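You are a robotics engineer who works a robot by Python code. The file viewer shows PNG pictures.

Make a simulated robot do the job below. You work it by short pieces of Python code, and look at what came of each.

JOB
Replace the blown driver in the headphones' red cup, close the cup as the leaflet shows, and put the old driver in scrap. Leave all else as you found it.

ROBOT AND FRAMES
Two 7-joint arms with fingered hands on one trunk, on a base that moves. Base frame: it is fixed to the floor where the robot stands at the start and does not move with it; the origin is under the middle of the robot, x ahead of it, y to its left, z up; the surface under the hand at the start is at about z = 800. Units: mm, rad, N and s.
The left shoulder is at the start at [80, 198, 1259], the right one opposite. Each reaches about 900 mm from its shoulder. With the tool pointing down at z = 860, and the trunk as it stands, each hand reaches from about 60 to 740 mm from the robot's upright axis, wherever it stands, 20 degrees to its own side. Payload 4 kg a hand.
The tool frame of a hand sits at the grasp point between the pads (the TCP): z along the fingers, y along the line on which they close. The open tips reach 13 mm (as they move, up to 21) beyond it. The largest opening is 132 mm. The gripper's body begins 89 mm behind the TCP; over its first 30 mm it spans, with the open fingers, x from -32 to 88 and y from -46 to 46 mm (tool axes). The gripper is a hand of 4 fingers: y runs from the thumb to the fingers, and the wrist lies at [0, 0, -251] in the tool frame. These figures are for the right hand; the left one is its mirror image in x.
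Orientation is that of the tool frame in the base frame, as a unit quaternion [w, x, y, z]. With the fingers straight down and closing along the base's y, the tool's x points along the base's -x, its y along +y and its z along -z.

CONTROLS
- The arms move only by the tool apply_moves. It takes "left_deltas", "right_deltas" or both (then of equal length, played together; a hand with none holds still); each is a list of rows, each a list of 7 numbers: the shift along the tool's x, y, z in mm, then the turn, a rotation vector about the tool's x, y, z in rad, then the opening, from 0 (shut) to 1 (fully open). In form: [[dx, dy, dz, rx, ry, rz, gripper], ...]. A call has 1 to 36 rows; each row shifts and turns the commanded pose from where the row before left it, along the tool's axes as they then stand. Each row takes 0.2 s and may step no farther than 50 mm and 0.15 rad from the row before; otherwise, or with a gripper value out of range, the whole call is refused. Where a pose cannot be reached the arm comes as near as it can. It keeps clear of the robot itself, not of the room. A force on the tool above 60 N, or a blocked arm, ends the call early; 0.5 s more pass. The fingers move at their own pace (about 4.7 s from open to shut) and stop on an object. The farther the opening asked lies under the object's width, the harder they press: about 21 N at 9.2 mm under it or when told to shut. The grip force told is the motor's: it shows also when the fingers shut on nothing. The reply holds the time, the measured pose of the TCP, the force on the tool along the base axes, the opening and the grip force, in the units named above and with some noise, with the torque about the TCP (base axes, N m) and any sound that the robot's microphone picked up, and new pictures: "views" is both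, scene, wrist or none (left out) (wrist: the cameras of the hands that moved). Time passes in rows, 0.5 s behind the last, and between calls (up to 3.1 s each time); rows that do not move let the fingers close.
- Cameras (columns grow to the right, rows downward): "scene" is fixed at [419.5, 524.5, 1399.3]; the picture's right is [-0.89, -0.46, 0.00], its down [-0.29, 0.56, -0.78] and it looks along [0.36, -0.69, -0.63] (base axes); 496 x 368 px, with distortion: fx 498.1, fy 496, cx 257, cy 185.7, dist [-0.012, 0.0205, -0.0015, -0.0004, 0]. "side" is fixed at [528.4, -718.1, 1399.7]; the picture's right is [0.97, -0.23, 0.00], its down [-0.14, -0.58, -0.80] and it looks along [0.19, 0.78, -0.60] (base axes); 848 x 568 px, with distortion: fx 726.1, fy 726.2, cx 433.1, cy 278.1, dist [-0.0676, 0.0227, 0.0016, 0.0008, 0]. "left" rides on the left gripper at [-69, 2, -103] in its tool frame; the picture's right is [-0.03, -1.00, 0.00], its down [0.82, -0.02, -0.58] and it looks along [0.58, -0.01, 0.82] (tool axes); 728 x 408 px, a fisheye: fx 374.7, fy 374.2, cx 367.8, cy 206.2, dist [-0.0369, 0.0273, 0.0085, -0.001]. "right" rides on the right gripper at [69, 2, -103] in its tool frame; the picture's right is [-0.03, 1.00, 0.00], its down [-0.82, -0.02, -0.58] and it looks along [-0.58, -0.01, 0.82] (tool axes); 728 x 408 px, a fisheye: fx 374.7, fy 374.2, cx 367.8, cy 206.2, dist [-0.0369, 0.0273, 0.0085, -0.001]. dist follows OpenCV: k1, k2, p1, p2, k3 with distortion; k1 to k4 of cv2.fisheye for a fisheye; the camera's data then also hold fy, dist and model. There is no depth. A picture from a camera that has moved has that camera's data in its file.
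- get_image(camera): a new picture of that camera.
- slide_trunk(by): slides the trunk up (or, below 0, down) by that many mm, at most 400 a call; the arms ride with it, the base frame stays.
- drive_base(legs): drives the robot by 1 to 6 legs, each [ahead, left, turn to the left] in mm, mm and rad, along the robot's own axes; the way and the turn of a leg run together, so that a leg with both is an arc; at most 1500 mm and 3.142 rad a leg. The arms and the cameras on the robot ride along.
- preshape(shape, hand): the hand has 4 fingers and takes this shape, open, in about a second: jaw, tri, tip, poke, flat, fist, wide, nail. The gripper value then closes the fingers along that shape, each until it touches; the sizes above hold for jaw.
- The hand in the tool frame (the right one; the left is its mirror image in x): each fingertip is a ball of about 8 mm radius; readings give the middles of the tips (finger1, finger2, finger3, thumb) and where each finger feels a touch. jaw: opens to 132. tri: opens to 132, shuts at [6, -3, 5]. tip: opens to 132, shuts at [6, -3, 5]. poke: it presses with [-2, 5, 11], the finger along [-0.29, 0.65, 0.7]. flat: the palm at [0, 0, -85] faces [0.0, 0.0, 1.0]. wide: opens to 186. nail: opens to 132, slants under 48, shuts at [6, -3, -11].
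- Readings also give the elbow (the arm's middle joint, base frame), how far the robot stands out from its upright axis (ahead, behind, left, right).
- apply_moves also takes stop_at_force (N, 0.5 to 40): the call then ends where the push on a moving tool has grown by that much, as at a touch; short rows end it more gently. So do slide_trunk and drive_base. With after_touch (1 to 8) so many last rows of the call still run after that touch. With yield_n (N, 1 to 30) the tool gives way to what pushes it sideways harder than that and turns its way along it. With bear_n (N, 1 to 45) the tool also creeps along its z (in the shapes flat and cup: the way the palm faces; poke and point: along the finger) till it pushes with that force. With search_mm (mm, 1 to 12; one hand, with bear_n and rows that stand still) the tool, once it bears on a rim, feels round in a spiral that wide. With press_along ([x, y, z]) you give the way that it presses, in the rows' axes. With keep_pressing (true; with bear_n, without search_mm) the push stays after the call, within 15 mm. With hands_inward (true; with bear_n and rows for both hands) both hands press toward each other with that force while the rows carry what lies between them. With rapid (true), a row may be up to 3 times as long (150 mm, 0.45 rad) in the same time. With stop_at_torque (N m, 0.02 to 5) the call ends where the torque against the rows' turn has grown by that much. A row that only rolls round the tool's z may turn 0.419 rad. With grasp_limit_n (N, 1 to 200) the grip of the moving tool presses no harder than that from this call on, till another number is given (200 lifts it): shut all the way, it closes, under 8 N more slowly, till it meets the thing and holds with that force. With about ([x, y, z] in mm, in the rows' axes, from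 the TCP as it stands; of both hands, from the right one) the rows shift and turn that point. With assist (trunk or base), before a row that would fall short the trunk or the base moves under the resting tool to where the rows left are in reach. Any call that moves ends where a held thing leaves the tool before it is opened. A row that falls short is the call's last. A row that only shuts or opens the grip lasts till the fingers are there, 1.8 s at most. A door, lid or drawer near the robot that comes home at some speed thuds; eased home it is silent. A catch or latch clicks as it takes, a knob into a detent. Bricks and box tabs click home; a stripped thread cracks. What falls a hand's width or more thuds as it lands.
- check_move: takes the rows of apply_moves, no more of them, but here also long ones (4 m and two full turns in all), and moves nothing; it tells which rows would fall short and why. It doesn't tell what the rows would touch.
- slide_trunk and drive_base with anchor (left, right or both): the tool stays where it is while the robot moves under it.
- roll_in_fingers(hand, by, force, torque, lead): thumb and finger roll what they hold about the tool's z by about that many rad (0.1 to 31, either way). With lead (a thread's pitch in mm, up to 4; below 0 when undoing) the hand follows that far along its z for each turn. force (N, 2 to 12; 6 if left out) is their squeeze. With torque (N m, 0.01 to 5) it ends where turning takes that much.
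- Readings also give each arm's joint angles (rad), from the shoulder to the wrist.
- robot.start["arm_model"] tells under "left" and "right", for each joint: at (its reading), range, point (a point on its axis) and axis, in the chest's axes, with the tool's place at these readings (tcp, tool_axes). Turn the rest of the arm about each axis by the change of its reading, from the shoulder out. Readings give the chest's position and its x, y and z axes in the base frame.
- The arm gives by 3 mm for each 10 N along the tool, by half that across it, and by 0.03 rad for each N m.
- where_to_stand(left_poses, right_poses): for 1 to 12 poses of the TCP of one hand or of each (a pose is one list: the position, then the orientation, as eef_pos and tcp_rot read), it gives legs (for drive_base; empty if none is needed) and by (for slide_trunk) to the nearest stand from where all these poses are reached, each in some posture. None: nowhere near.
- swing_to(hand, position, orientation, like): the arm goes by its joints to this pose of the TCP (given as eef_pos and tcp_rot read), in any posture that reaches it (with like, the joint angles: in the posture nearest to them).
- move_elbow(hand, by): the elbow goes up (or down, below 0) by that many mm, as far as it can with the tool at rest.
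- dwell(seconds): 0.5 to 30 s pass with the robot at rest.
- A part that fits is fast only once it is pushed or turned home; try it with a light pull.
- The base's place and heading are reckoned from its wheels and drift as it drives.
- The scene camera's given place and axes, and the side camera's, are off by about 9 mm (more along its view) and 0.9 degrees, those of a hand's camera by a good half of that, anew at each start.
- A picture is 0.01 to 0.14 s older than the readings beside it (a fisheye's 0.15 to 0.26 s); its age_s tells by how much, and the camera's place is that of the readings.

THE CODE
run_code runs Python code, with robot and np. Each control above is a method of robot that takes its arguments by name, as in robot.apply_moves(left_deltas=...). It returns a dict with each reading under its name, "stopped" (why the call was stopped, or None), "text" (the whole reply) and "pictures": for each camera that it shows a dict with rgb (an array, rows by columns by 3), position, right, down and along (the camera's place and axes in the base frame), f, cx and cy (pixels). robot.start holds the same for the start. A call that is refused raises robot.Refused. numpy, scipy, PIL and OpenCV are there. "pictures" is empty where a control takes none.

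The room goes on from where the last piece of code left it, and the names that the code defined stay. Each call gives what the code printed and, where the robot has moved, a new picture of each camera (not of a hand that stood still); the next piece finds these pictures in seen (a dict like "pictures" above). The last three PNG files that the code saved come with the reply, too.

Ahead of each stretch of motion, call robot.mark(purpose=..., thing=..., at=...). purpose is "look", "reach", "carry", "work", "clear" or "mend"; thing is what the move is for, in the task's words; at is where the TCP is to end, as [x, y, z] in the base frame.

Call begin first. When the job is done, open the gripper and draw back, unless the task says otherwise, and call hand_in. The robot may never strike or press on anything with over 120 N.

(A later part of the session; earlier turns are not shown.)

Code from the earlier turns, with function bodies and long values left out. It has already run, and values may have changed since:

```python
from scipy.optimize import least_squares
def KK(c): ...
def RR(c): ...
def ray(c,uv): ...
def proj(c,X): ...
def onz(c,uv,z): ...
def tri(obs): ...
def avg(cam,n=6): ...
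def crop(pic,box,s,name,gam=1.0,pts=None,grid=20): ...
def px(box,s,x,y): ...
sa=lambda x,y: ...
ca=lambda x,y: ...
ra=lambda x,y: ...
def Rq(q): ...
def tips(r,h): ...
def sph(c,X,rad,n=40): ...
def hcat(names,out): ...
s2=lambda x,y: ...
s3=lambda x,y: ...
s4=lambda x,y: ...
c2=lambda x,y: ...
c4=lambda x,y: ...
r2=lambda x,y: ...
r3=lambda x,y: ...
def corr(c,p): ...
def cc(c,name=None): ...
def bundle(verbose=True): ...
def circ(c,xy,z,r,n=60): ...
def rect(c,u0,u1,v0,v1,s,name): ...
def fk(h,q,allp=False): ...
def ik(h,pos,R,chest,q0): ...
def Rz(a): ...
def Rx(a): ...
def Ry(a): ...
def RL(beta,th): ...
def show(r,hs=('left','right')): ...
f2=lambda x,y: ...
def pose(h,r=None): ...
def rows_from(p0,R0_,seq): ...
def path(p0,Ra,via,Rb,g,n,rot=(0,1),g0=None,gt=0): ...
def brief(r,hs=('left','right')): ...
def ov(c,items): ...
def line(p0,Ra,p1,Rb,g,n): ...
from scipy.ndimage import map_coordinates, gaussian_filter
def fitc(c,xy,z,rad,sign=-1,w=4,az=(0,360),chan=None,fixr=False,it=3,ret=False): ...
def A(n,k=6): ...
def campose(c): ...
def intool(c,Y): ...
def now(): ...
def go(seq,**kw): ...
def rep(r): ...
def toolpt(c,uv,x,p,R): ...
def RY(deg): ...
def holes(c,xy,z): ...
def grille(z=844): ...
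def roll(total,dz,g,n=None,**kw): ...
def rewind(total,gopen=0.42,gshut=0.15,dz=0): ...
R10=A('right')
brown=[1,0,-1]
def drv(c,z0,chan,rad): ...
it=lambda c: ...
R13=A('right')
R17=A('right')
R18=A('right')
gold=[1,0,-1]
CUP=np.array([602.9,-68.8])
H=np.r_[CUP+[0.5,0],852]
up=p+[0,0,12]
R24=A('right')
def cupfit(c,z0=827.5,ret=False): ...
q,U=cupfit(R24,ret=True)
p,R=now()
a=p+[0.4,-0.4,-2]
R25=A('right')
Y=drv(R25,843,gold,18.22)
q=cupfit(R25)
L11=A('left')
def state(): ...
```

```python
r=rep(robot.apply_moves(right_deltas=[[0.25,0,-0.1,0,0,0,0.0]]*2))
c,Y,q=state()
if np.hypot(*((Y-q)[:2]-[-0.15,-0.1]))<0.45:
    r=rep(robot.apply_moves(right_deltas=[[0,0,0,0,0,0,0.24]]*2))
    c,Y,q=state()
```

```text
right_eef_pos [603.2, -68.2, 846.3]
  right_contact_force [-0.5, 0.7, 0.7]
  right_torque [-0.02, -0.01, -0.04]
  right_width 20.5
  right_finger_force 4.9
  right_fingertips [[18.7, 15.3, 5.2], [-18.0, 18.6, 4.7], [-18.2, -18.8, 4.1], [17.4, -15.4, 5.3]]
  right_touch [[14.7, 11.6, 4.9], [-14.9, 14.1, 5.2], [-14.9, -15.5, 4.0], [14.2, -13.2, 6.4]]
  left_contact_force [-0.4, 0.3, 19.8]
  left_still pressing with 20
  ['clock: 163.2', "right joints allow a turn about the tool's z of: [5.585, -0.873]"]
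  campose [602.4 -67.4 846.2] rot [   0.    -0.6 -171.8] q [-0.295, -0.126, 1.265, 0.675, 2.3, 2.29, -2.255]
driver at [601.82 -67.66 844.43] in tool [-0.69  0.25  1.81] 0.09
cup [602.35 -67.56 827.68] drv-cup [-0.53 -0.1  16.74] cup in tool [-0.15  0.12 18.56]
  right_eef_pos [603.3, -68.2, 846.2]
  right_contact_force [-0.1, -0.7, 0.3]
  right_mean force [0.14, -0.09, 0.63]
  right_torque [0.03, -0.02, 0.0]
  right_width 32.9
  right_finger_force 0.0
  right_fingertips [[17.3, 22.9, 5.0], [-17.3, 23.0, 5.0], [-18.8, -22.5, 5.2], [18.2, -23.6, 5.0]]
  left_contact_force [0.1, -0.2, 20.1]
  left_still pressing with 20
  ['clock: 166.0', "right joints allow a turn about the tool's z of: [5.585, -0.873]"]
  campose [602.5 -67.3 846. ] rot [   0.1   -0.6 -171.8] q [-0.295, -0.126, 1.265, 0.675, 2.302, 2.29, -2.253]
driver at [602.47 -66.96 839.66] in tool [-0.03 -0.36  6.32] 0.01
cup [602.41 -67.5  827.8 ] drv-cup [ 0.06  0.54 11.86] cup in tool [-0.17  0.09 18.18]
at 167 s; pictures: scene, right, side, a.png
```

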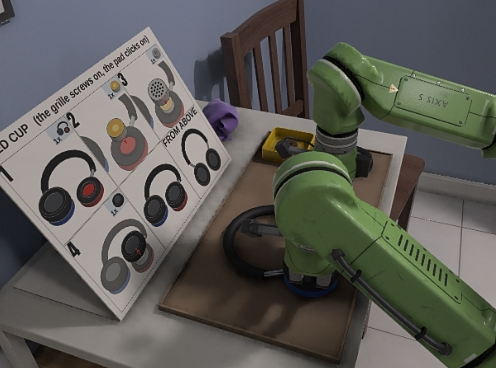

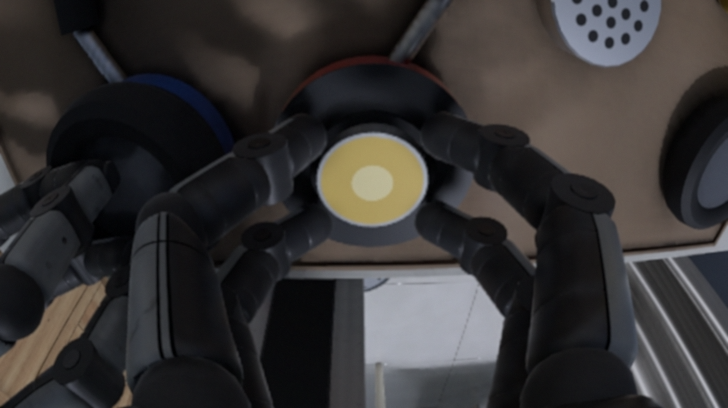

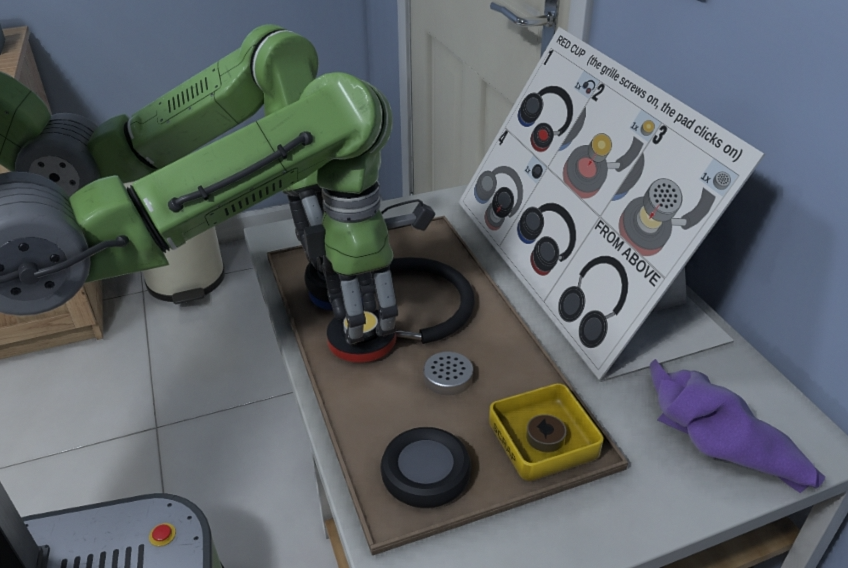

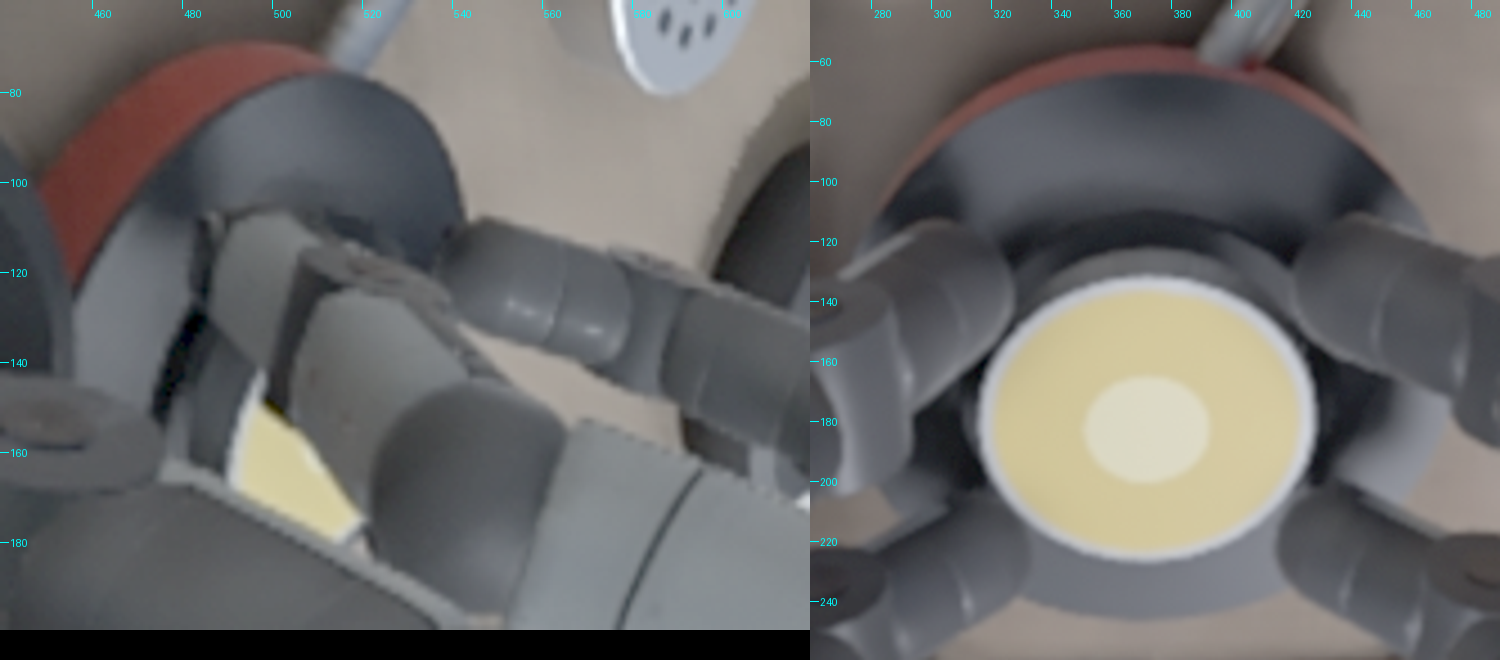

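```python
p,R=now();GS=np.array([688.5,-152,824.3]);H=GS+[0,0,18]
robot.mark(purpose='reach',thing='grille',at=GS.tolist())
up=p+[0,0,12]
r=rep(go(line(p,R,up,R,0.3,2)+path(up,R,[up+[0,0,12],H+[0,0,28],H],RY(188),0.42,9)))
c,gx,_=grille(824.3)
G=gx[:3]+[0,0,-0.5]
p,R=now()
if np.linalg.norm(G-GS)<4:
    r=rep(go(path(p,R,[G+[0,0,8],G],RY(188),0.42,5)+[(G,RY(188),0.15)]*3,grasp_limit_n=12))
    c,gx,_=grille(824.3)
```

```text
right_eef_pos [688.3, -154.0, 843.0]
  right_contact_force [-0.1, 0.3, 0.2]
  right_torque [0.05, 0.02, -0.01]
  right_width 55.5
  right_finger_force 0.0
  right_fingertips [[18.0, 36.0, 5.1], [-17.3, 35.9, 5.3], [-17.9, -35.3, 5.6], [18.6, -35.9, 4.9]]
  left_contact_force [0.0, -0.5, 18.8]
  left_still pressing with 20
  ['clock: 171.3', "right joints allow a turn about the tool's z of: [5.585, -0.698]"]
  campose [ 689.1 -153.6  844.1] rot [   0.3   -0.1 -172.4] q [-0.086, 0.244, 1.002, 0.489, 2.393, 2.15, -2.365]
grille at [ 687.96 -150.67  823.94] in tool [-0.04 -2.44 19.27] tilt [ 0.3 -0.2] angle 13.3 hand yaw -172.4 rel 5.7 res 0.1
  right_eef_pos [688.7, -151.5, 821.5]
  right_contact_force [-0.4, -1.5, 2.0]
  right_mean force [0.37, -0.73, 1.53]
  right_torque [-0.05, -0.02, 0.02]
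  right_width 38.0
  right_finger_force 12.4
  right_fingertips [[17.4, 28.1, 4.7], [-18.2, 27.5, 4.8], [-17.9, -27.5, 5.4], [18.9, -25.1, 4.8]]
  right_touch [[15.8, 22.8, 6.4], [-15.2, 23.5, 5.5], [-16.1, -22.2, 5.7], [16.1, -20.9, 3.5]]
  left_contact_force [0.0, 0.5, 18.9]
  left_still pressing with 20
  ['clock: 174.0', "right joints allow a turn about the tool's z of: [5.585, -0.698]"]
  campose [ 689.3 -150.8  822.2] rot [   0.     0.3 -171.9] q [-0.087, 0.257, 0.942, 0.496, 2.433, 2.093, -2.337]
grille at [ 689.5  -151.77  822.98] in tool [ 0.05  0.97 -0.8 ] tilt [ 0.5 -0. ] angle 15.2 hand yaw -171.9 rel 7.1 res 0.12
at 174 s; pictures: scene, right, side
```

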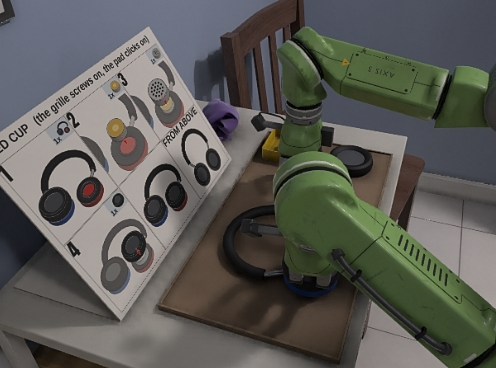

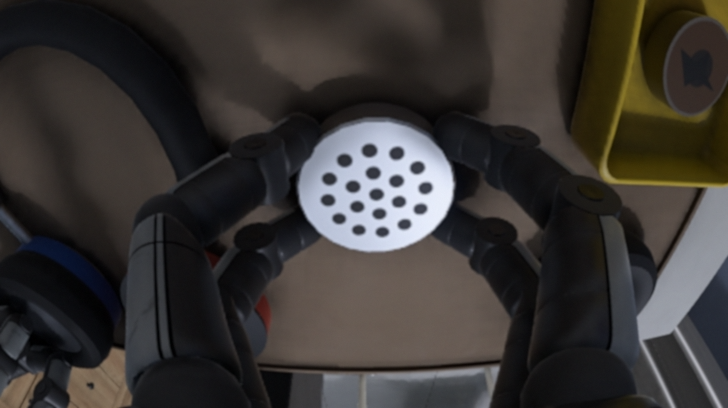

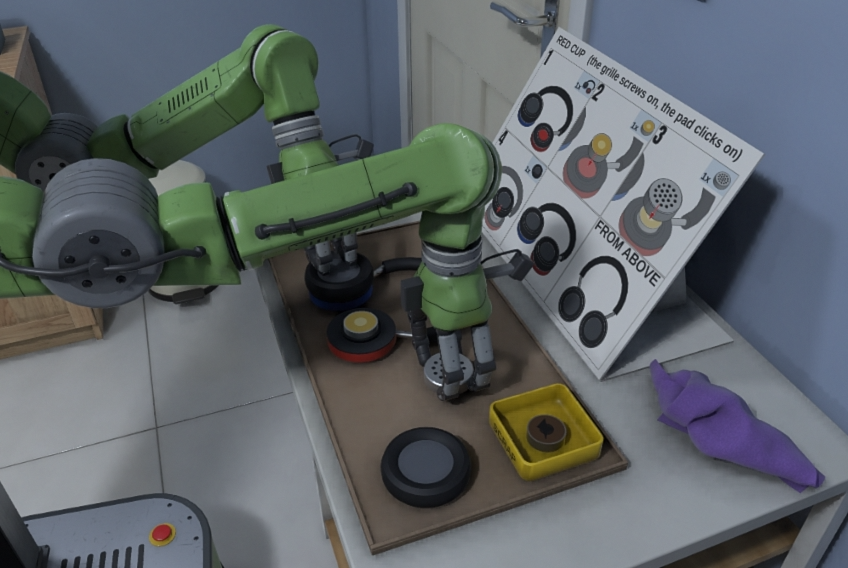

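```python
CUP=np.array([602.8,-68.2]);p,R=now();H=np.r_[CUP,858]-RY(215)@[0.05,0.8,0]
robot.mark(purpose='carry',thing='grille (onto the red cup)',at=[*CUP,847])
up=p+[0,0,12]
r=rep(go(line(p,R,up,R,0.15,2)+path(up,R,[up+[0,0,36],H+[0,0,22],H],RY(215),0.15,11)))
def cupfit2(c,z,rad=40.5):
    k=cc(c);a=c['rgb'].astype(float);p,R=campose(c);yaw=np.degrees(np.arctan2(R[1,0],R[0,0]))
    g=gaussian_filter((a[...,0]-a[...,2]),0.8);t=np.radians(yaw+np.arange(-70,71,1.5));q=np.array([*CUP]);w=4
    for j in range(4):
        rs=rad+np.arange(-w,w+.01,.05)
        Yy=np.stack([q[0]+np.outer(np.cos(t),rs),q[1]+np.outer(np.sin(t),rs),np.full((len(t),len(rs)),z)],-1)
        u=proj(k,Yy.reshape(-1,3));v=map_coordinates(g,[u[:,1],u[:,0]],order=3,mode='nearest').reshape(len(t),-1)
        i=np.gradient(v,axis=1).argmax(1);E=Yy[np.arange(len(t)),i]
        q=least_squares(lambda q:np.linalg.norm(E[:,:2]-q,axis=1)-rad,q,loss='cauchy',f_scale=.25).x;w=max(1.5,w/2)
    return np.r_[q,z],proj(k,E)
c,gx,_=grille(859);q,U=cupfit2(c,827.5);q3=cupfit(c);print(q.round(2),q3.round(2),(gx[:3]-q).round(2),(gx[:3]-q3).round(2))
L=A('left');crop(L,(440,60,620,200),4.5,'t1.png',0.45);crop(c,(260,30,490,260),3,'t2.png',0.5,U);hcat(['t1.png','t2.png'],'a.png')
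```

```text
right_eef_pos [601.8, -69.5, 858.0]
  right_contact_force [-0.3, 0.1, -0.3]
  right_torque [0.03, 0.0, 0.01]
  right_width 39.3
  right_finger_force 12.5
  right_fingertips [[17.9, 27.0, 4.8], [-18.1, 26.9, 5.3], [-17.9, -27.5, 5.4], [18.8, -26.8, 4.6]]
  right_touch [[16.2, 21.8, 5.2], [-15.6, 22.8, 5.7], [-16.7, -22.0, 5.0], [14.9, -22.1, 4.2]]
  left_contact_force [-1.2, -0.4, 19.2]
  left_still pressing with 20
  ['clock: 179.2', "right joints allow a turn about the tool's z of: [6.109, -0.349]"]
  campose [601.3 -69.  857.6] rot [  -0.3   -0.1 -144.8] q [-0.293, -0.147, 1.367, 0.59, 2.311, 2.285, -2.723]
grille at [601.57 -69.6  858.62] in tool [-0.11  0.53 -1.04] tilt [ 0.6 -0.5] angle -17.3 hand yaw -144.8 rel 7.5 res 0.12
[602.96 -69.08 827.5 ] [602.67 -69.38 825.13] [-1.4  -0.52 31.12] [-1.11 -0.22 33.49]
at 180 s; pictures: scene, right, side, a.png
```

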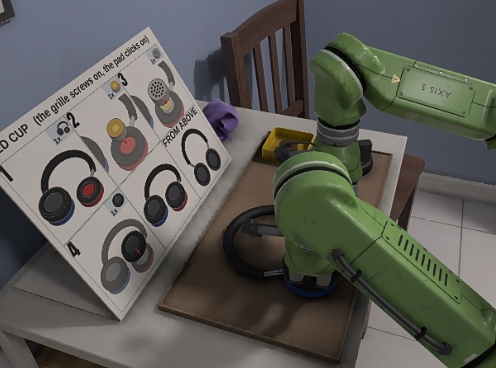

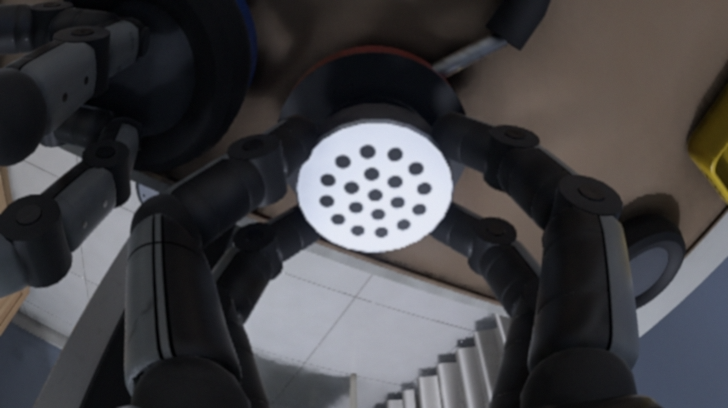

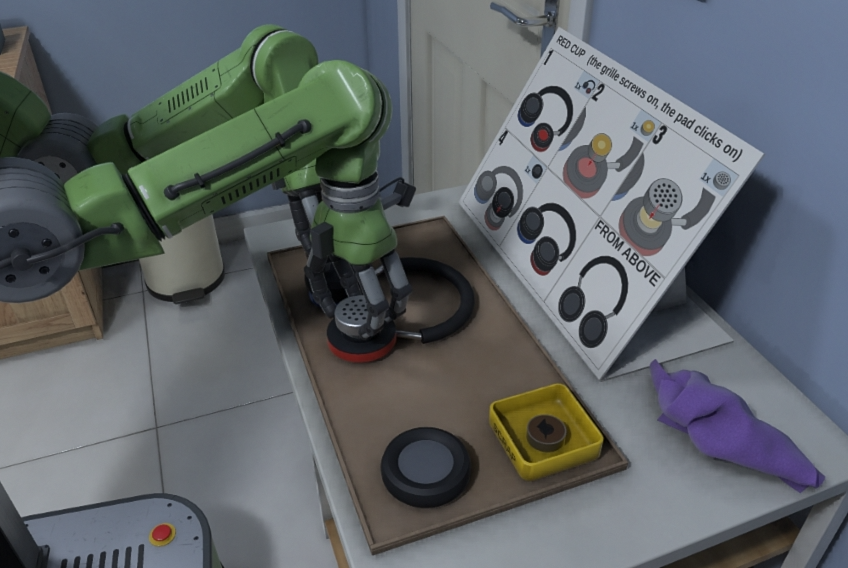

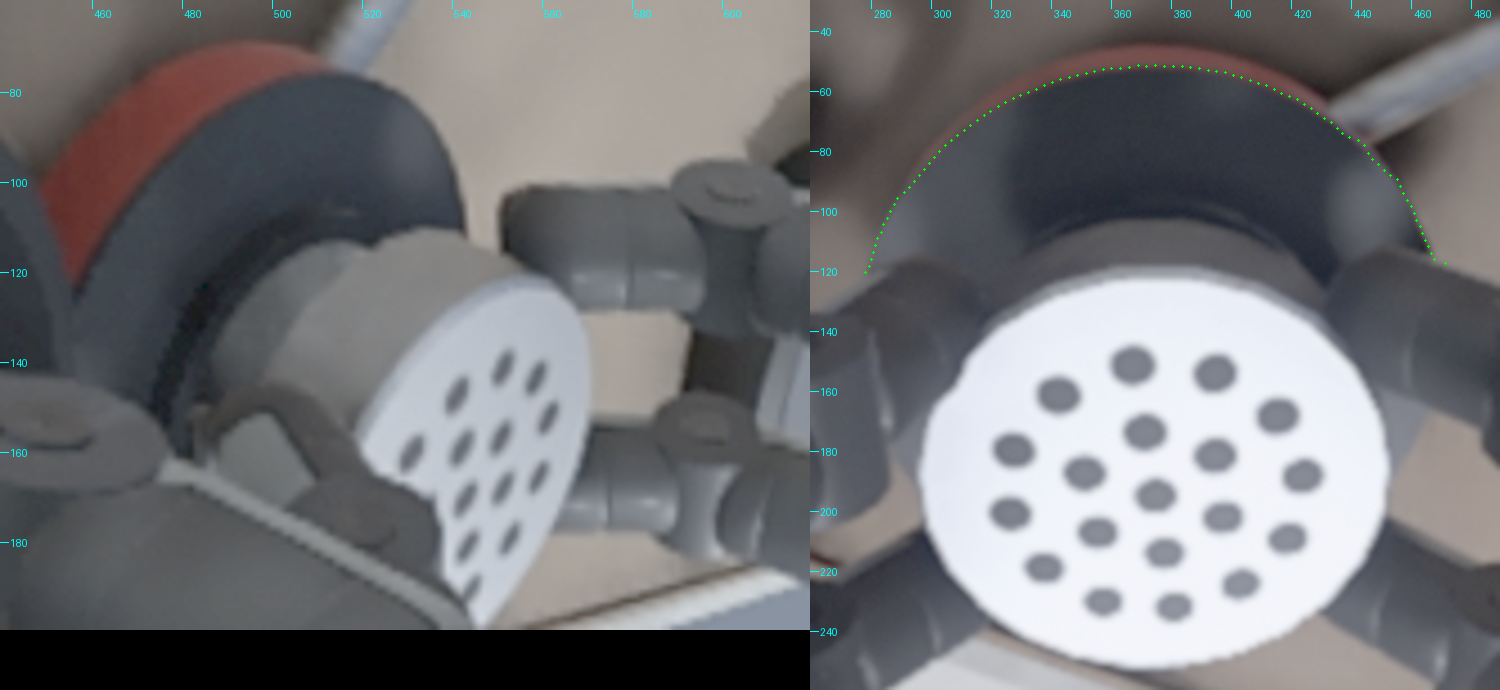

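```python
def gstate(z):
    c,gx,_=grille(z);q,U=cupfit2(c,827.5);print('cup',q.round(2),'grille-cup',(gx[:3]-q).round(2))
    L=A('left');crop(L,(440,60,620,200),4.5,'t1.png',0.45);crop(c,(260,30,490,260),3,'t2.png',0.5);hcat(['t1.png','t2.png'],'a.png');return c,gx,q,L
p,R=now();a=p+[1.0,0.5,-4]
r=rep(go(line(p,R,a,RY(215),0.15,2)+line(a,RY(215),a-[0,0,14],RY(215),0.15,9),stop_at_force=3.0))
_=gstate(847)
```

```text
right_eef_pos [603.1, -68.4, 846.0]
  right_contact_force [-0.3, -0.1, 0.3]
  right_torque [-0.06, 0.08, -0.01]
  right_width 39.7
  right_finger_force 12.5
  right_fingertips [[17.9, 27.0, 4.8], [-18.1, 26.9, 5.3], [-18.5, -28.3, 5.9], [18.8, -26.8, 4.6]]
  right_touch [[16.6, 21.8, 5.3], [-14.7, 22.8, 4.3], [-16.1, -23.2, 4.5], [15.3, -21.7, 4.0]]
  left_contact_force [0.1, -1.3, 18.8]
  left_still pressing with 20
  ['clock: 184.2', "right joints allow a turn about the tool's z of: [6.109, -0.349]", "stopped in row 10 (right hand): the force on the tool changed by as much as was asked; the commanded pose now lies on the row's line, as far along as the tool got"]
  campose [603.8 -67.4 845.9] rot [   0.     0.  -144.8] q [-0.291, -0.141, 1.323, 0.607, 2.342, 2.239, -2.693]
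grille at [604.   -67.72 847.13] in tool [ 0.01  0.39 -1.26] tilt [ 0.2 -0. ] angle -17.3 hand yaw -144.8 rel 7.6 res 0.11
cup [603.71 -67.94 827.5 ] grille-cup [ 0.29  0.23 19.63]
at 185 s; pictures: scene, right, side, a.png
```

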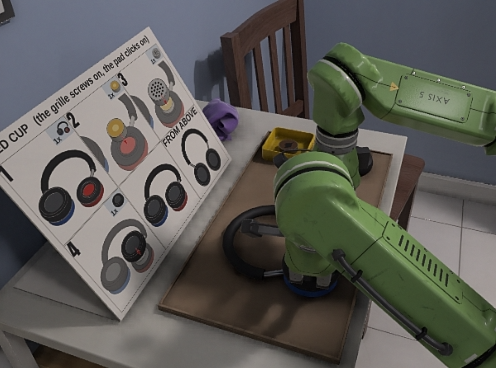

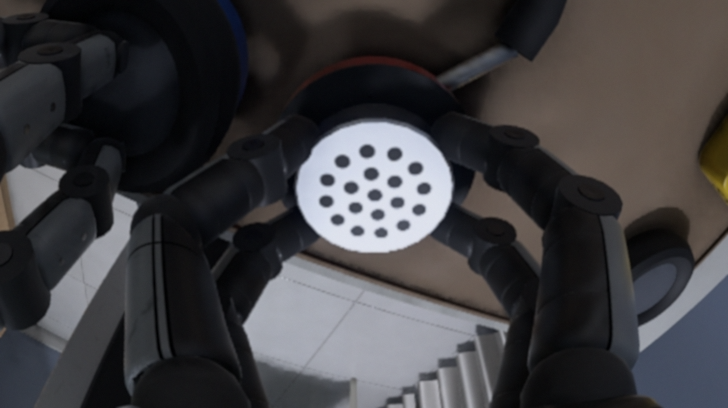

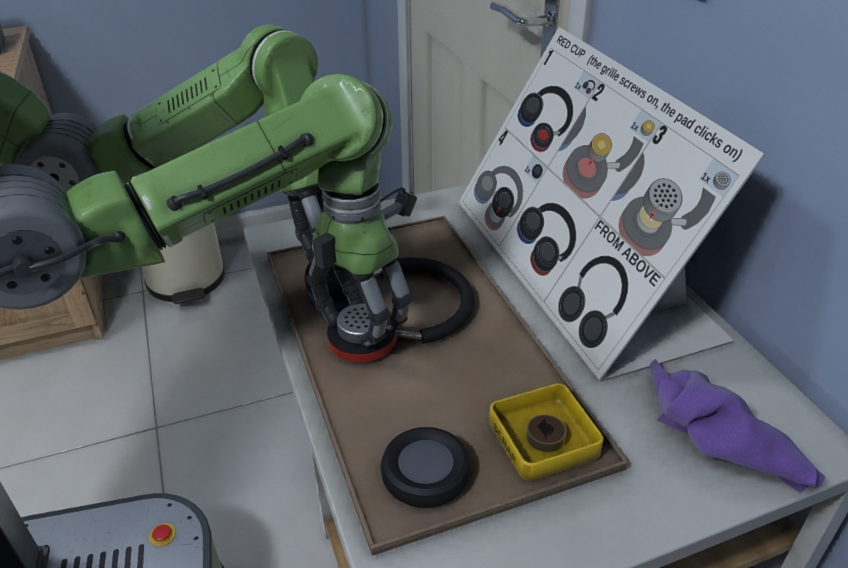

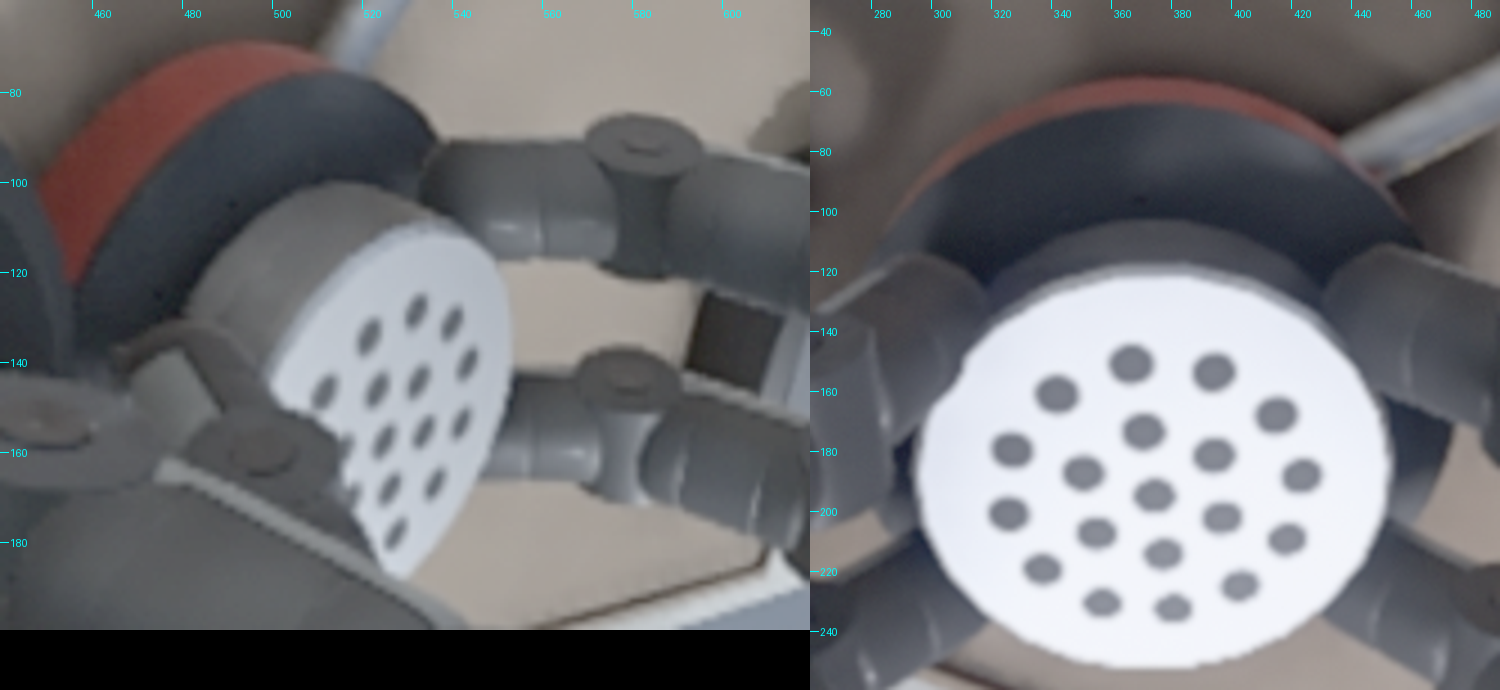

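```python
robot.mark(purpose='work',thing='grille (screw on)',at=[*CUP,843])
r=rep(roll(4.2,0,0.15,n=16,bear_n=3,stop_at_torque=0.3))
_=gstate(845.5)
```

```text
right_eef_pos [602.8, -67.9, 844.5]
  right_contact_force [-1.4, -1.3, 3.9]
  right_torque [-0.06, 0.01, 0.04]
  right_width 38.6
  right_finger_force 11.7
  right_fingertips [[17.9, 27.0, 4.8], [-18.1, 26.9, 5.3], [-18.5, -28.3, 5.9], [18.8, -26.8, 4.6]]
  right_touch [[16.3, 21.6, 5.5], [-14.7, 22.8, 4.9], [-15.8, -23.1, 4.6], [15.8, -22.1, 3.9]]
  left_contact_force [-0.4, 0.0, 19.7]
  left_still pressing with 20
  ['clock: 188.2', "right joints allow a turn about the tool's z of: [1.92, -4.538]"]
  campose [603.4 -67.6 844.2] rot [  0.   -0.2 -25.9] q [-0.293, 0.129, 0.595, 1.297, 1.97, 2.723, 1.145]
grille at [603.45 -67.29 845.38] in tool [ 0.12  0.27 -1.17] tilt [0.4 0.4] angle -18.2 hand yaw -25.9 rel 7.7 res 0.15
cup [603.57 -67.39 827.5 ] grille-cup [-0.12  0.1  17.88]
at 189 s; pictures: scene, right, side, a.png
```

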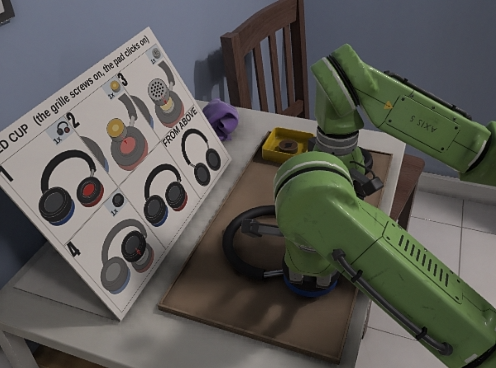

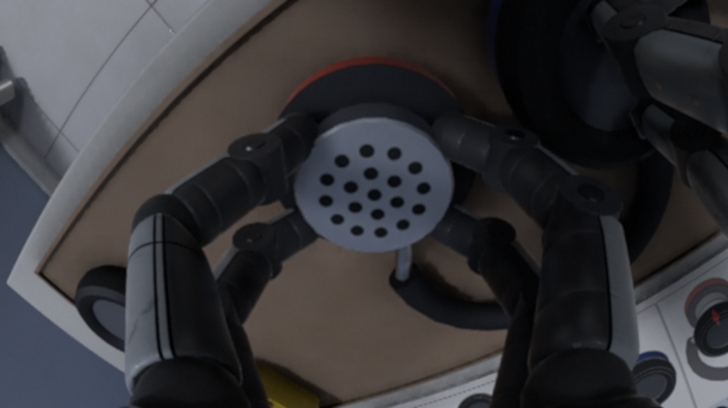

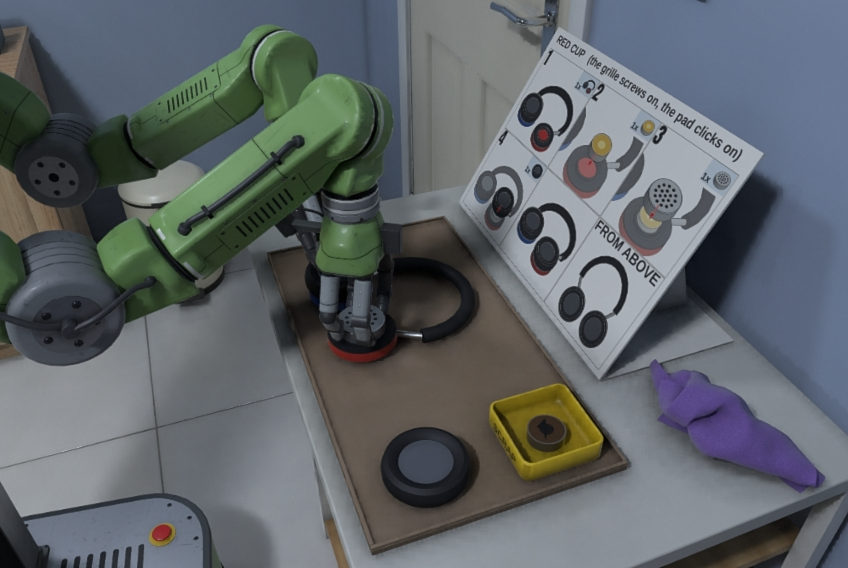

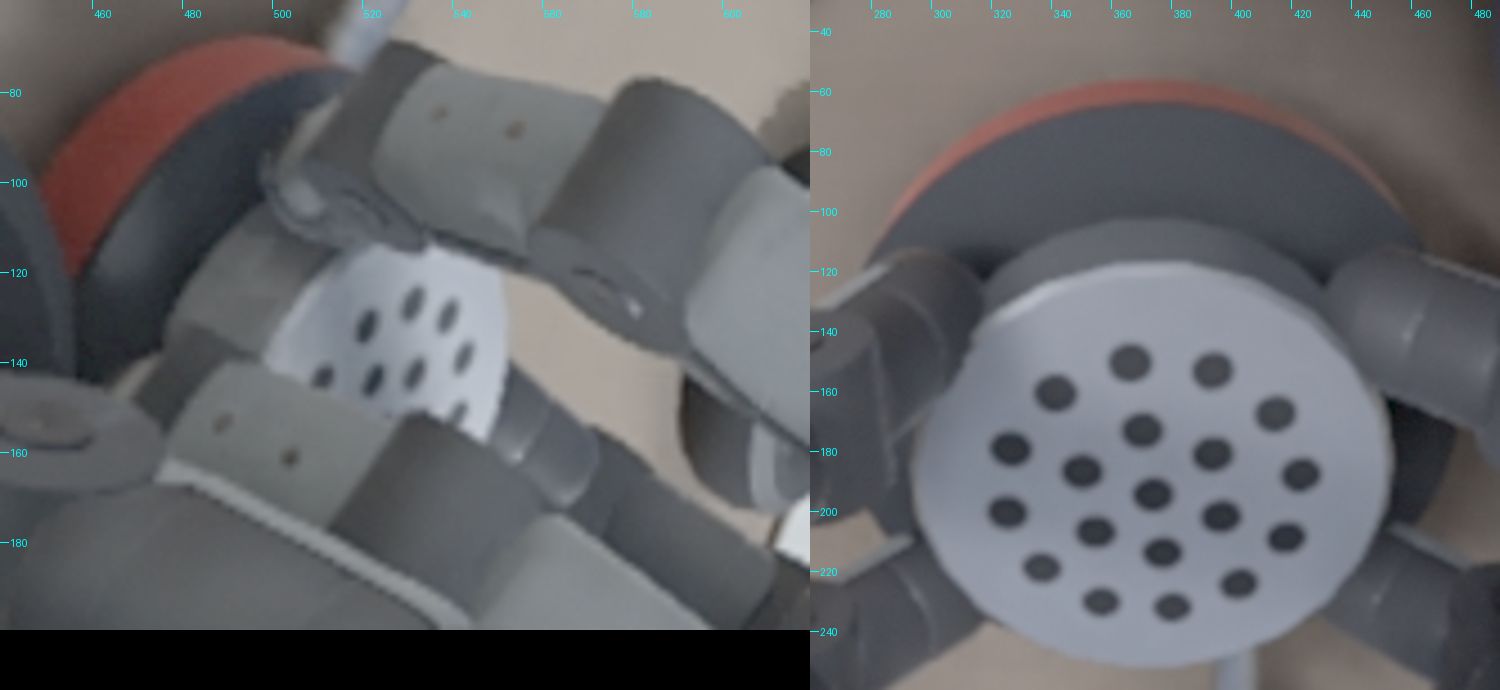

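```python
r=rep(rewind(-4.2,dz=-2.2));_=grille(845.4)
if not r['stopped']:
    r=rep(roll(4.2,0,0.15,n=18,bear_n=2.5,stop_at_torque=0.25));_=gstate(844)
```

```text
right_eef_pos [603.0, -67.4, 845.0]
  right_contact_force [1.1, -0.7, 0.2]
  right_mean force [0.37, -0.73, 0.34]
  right_torque [-0.04, 0.0, -0.02]
  right_width 39.3
  right_finger_force 9.0
  right_fingertips [[18.0, 27.6, 4.9], [-18.6, 27.6, 4.7], [-18.4, -27.4, 4.8], [18.8, -26.8, 4.6]]
  right_touch [[15.7, 22.5, 4.6], [-15.2, 23.7, 3.5], [-15.9, -21.8, 4.7], [16.4, -22.1, 2.5]]
  left_contact_force [-0.9, 0.9, 19.8]
  left_still pressing with 20
  ['clock: 195.7', "right joints allow a turn about the tool's z of: [6.109, -0.349]"]
  campose [602.6 -66.9 844.9] rot [   0.1    0.2 -144.9] q [-0.291, -0.143, 1.319, 0.6, 2.354, 2.222, -2.681]
grille at [603.26 -67.5  845.29] in tool [ 0.17  0.85 -0.48] tilt [0.2 0.2] angle -18.6 hand yaw -144.9 rel 6.4 res 0.11
  right_eef_pos [603.4, -68.2, 842.1]
  right_contact_force [-1.0, -0.7, 2.6]
  right_torque [-0.03, -0.02, 0.02]
  right_width 39.8
  right_finger_force 12.0
  right_fingertips [[18.4, 27.5, 3.8], [-18.0, 26.5, 4.9], [-18.0, -27.4, 5.4], [17.9, -26.6, 5.2]]
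  right_touch [[16.1, 21.4, 4.2], [-15.5, 23.0, 3.6], [-15.9, -22.7, 3.6], [16.5, -22.4, 2.7]]
  left_contact_force [1.1, 1.3, 19.1]
  left_still pressing with 20
  ['clock: 200.0', "right joints allow a turn about the tool's z of: [1.92, -4.538]"]
  campose [603.5 -67.9 843.4] rot [  0.1  -0.1 -25.9] q [-0.291, 0.12, 0.606, 1.279, 2.014, 2.674, 1.187]
grille at [603.59 -67.53 844.62] in tool [ 0.08  0.39 -1.2 ] tilt [0.1 0.3] angle -18.7 hand yaw -25.9 rel 7.1 res 0.15
cup [603.74 -67.71 827.5 ] grille-cup [-0.16  0.18 17.12]
at 200 s; pictures: scene, side, a.png
```

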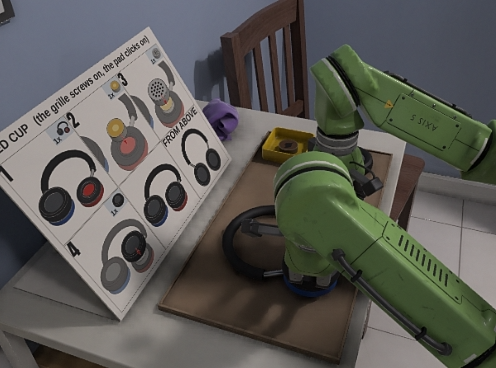

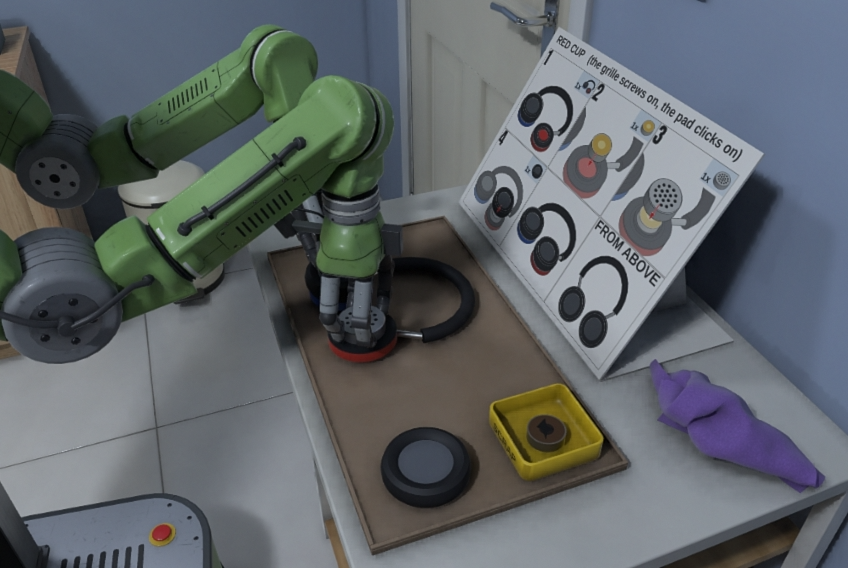

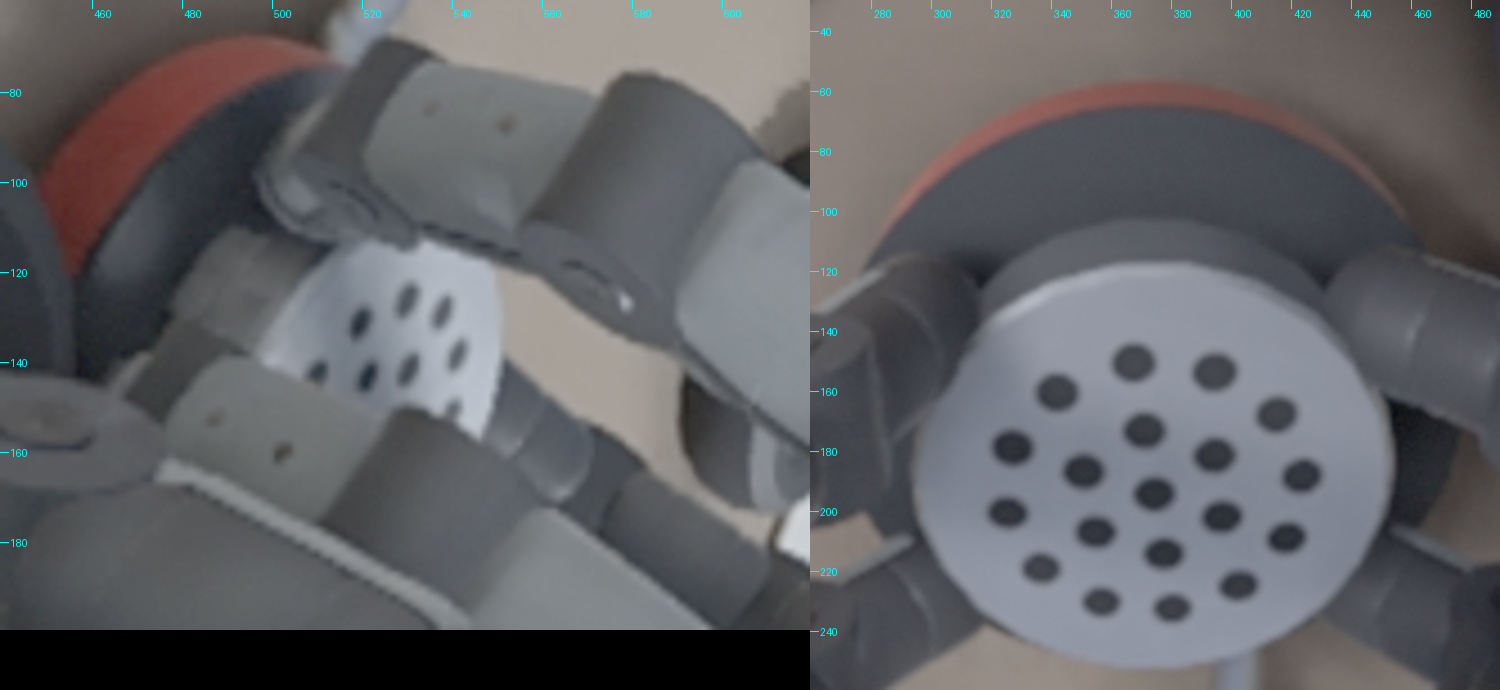

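```python
n=12
r=rep(robot.apply_moves(right_deltas=[[0,0,0,0,0,0,0.42]]+[[0,0,-2.4/n,0,0,-4.33/n,0.42]]*n+[[0,0,0,0,0,0,0.15]]*2,grasp_limit_n=9));_=grille(844.6)
if not r['stopped']:
    r=rep(robot.apply_moves(right_deltas=[[0,0,0.035,0,0,0.09,0.15]]*30,stop_at_torque=0.18));_=gstate(844)
```

```text
right_eef_pos [604.3, -67.6, 843.9]
  right_contact_force [-0.3, -2.0, 0.3]
  right_mean force [0.28, -1.55, 0.16]
  right_torque [-0.13, 0.04, -0.05]
  right_width 39.9
  right_finger_force 9.0
  right_fingertips [[17.8, 27.4, 5.5], [-18.2, 28.5, 4.9], [-18.0, -27.4, 5.4], [18.3, -27.1, 4.5]]
  right_touch [[14.6, 22.5, 3.2], [-15.6, 24.5, 6.1], [-14.2, -24.5, 4.5], [14.9, -22.7, 4.5]]
  left_contact_force [0.7, 2.3, 19.9]
  left_still pressing with 20
  ['clock: 208.0', "right joints allow a turn about the tool's z of: [6.283, -0.175]"]
  campose [604.1 -68.1 844.6] rot [   0.2    0.3 -137.7] q [-0.29, -0.143, 1.297, 0.634, 2.347, 2.234, -2.819]
grille at [604.62 -68.11 845.57] in tool [ 0.45  0.36 -1.06] tilt [0.  0.1] angle -19.4 hand yaw -137.7 rel 58.3 res 0.12
  right_eef_pos [604.4, -68.1, 843.9]
  right_contact_force [0.4, -2.7, -0.4]
  right_torque [-0.1, -0.05, 0.03]
  right_width 39.3
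  right_finger_force 9.2
  right_fingertips [[17.8, 27.4, 5.5], [-18.2, 28.5, 4.9], [-18.0, -27.2, 5.0], [18.3, -27.1, 4.5]]
  right_touch [[15.3, 22.3, 5.3], [-15.4, 23.2, 5.3], [-15.3, -24.2, 3.7], [15.0, -22.5, 4.7]]
  left_contact_force [-1.3, 2.8, 20.2]
  left_still pressing with 20
  ['clock: 214.6', "right joints allow a turn about the tool's z of: [3.491, -2.967]"]
  campose [603.4 -67.5 844.1] rot [ 0.   0.  67.8] q [-0.293, 0.007, 0.867, 1.068, 2.133, 2.527, -0.326]
grille at [602.83 -67.7  844.91] in tool [ 0.45  0.48 -0.81] tilt [-0.4 -0.3] angle 6.3 hand yaw 67.8 rel 58.5 res 0.11
cup [603.02 -67.38 827.5 ] grille-cup [-0.19 -0.32 17.41]
at 215 s; pictures: scene, right, side, a.png
```

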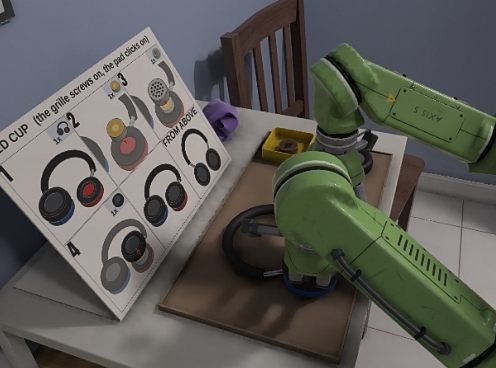

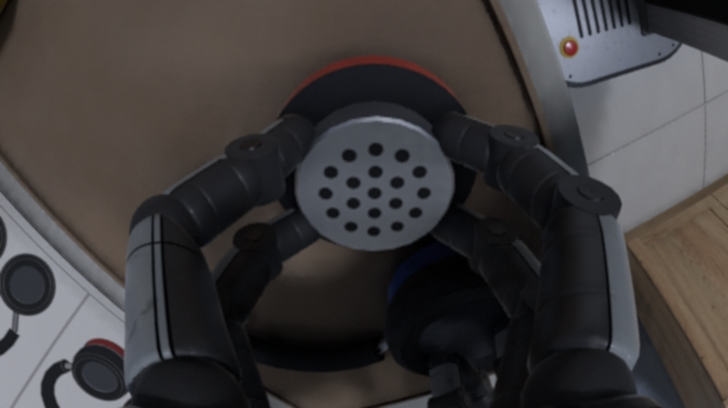

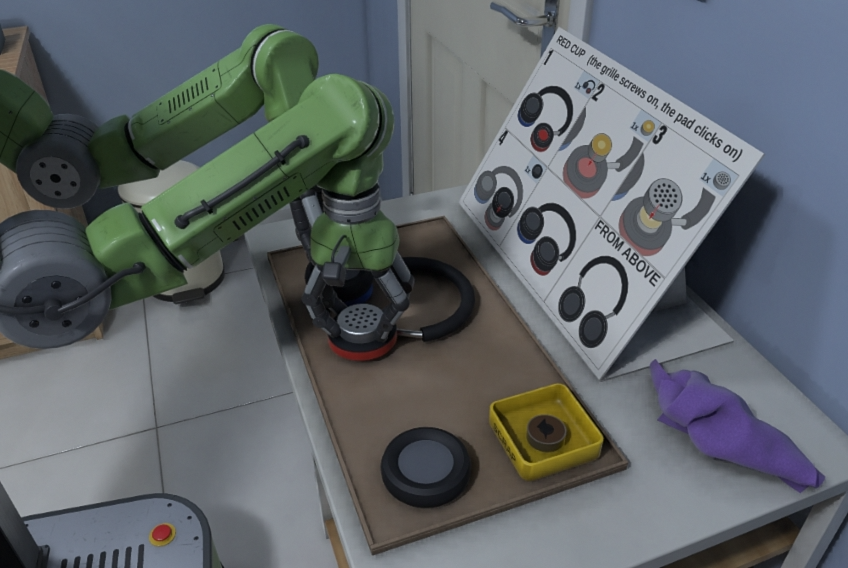

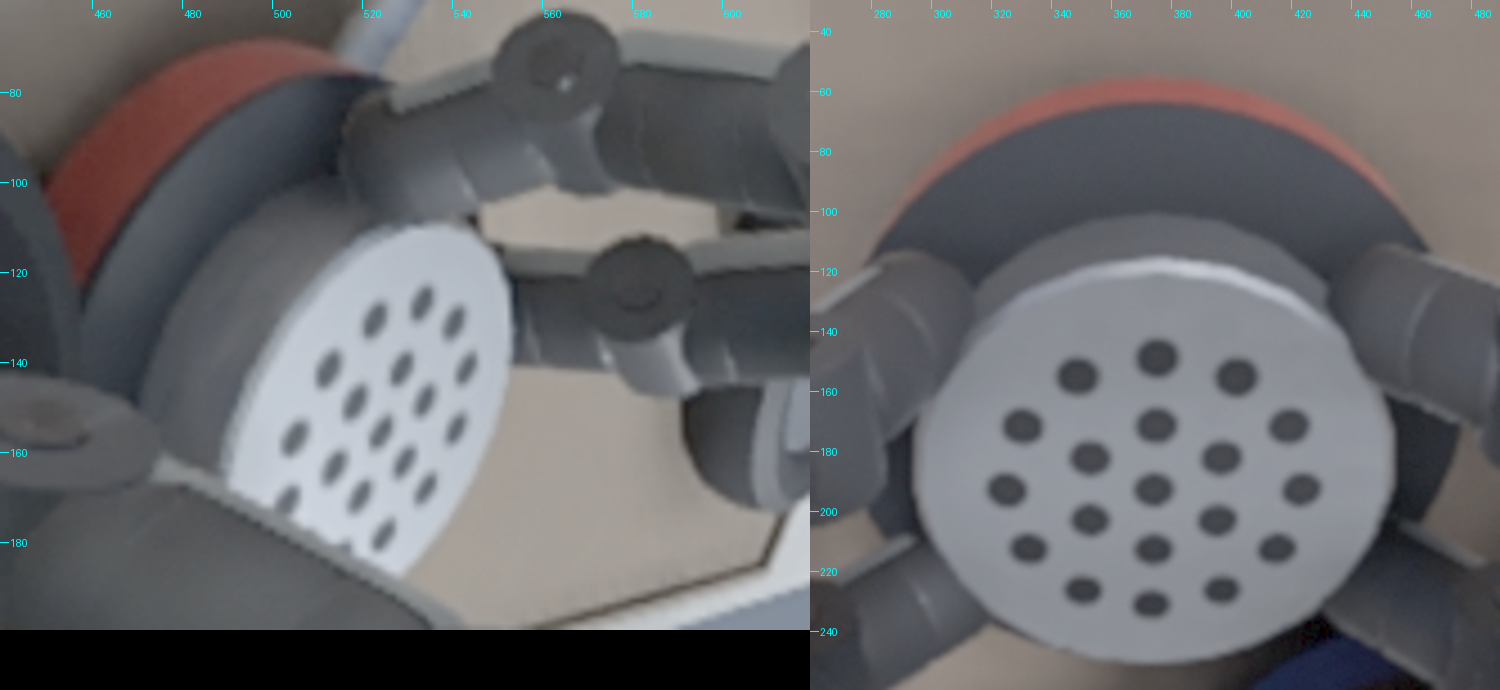

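```python
r=rep(robot.apply_moves(right_deltas=[[0,0,0.025,0,0,0.06,0.15]]*30,stop_at_torque=0.18));_=gstate(844)
```

```text
right_eef_pos [604.6, -67.5, 843.4]
  right_contact_force [1.0, -1.3, -0.5]
  right_torque [0.0, -0.01, -0.03]
  right_width 39.4
  right_finger_force 8.8
  right_fingertips [[17.8, 27.4, 5.5], [-18.2, 28.5, 4.9], [-17.6, -27.3, 5.0], [18.3, -27.1, 4.5]]
  right_touch [[15.4, 22.6, 4.8], [-16.0, 23.6, 8.6], [-14.8, -23.7, 3.7], [15.2, -23.2, 4.5]]
  left_contact_force [-0.5, 2.5, 19.9]
  left_still pressing with 20
  ['clock: 222.4', "right joints allow a turn about the tool's z of: [2.269, -4.189]", 'stopped in row 22 (right hand): the torque grew by the amount asked; the commanded pose is now the measured one']
  campose [603.6 -68.6 844.5] rot [ 0.1  0.2 -5.3] q [-0.293, 0.112, 0.63, 1.255, 2.028, 2.66, 0.841]
grille at [602.96 -68.36 845.44] in tool [ 0.61  0.2  -0.92] tilt [-0.9  0.3] angle -7.2 hand yaw -5.3 rel 58.1 res 0.1
cup [603.71 -68.52 827.5 ] grille-cup [-0.75  0.16 17.94]
at 223 s; pictures: scene, right, side, a.png
```

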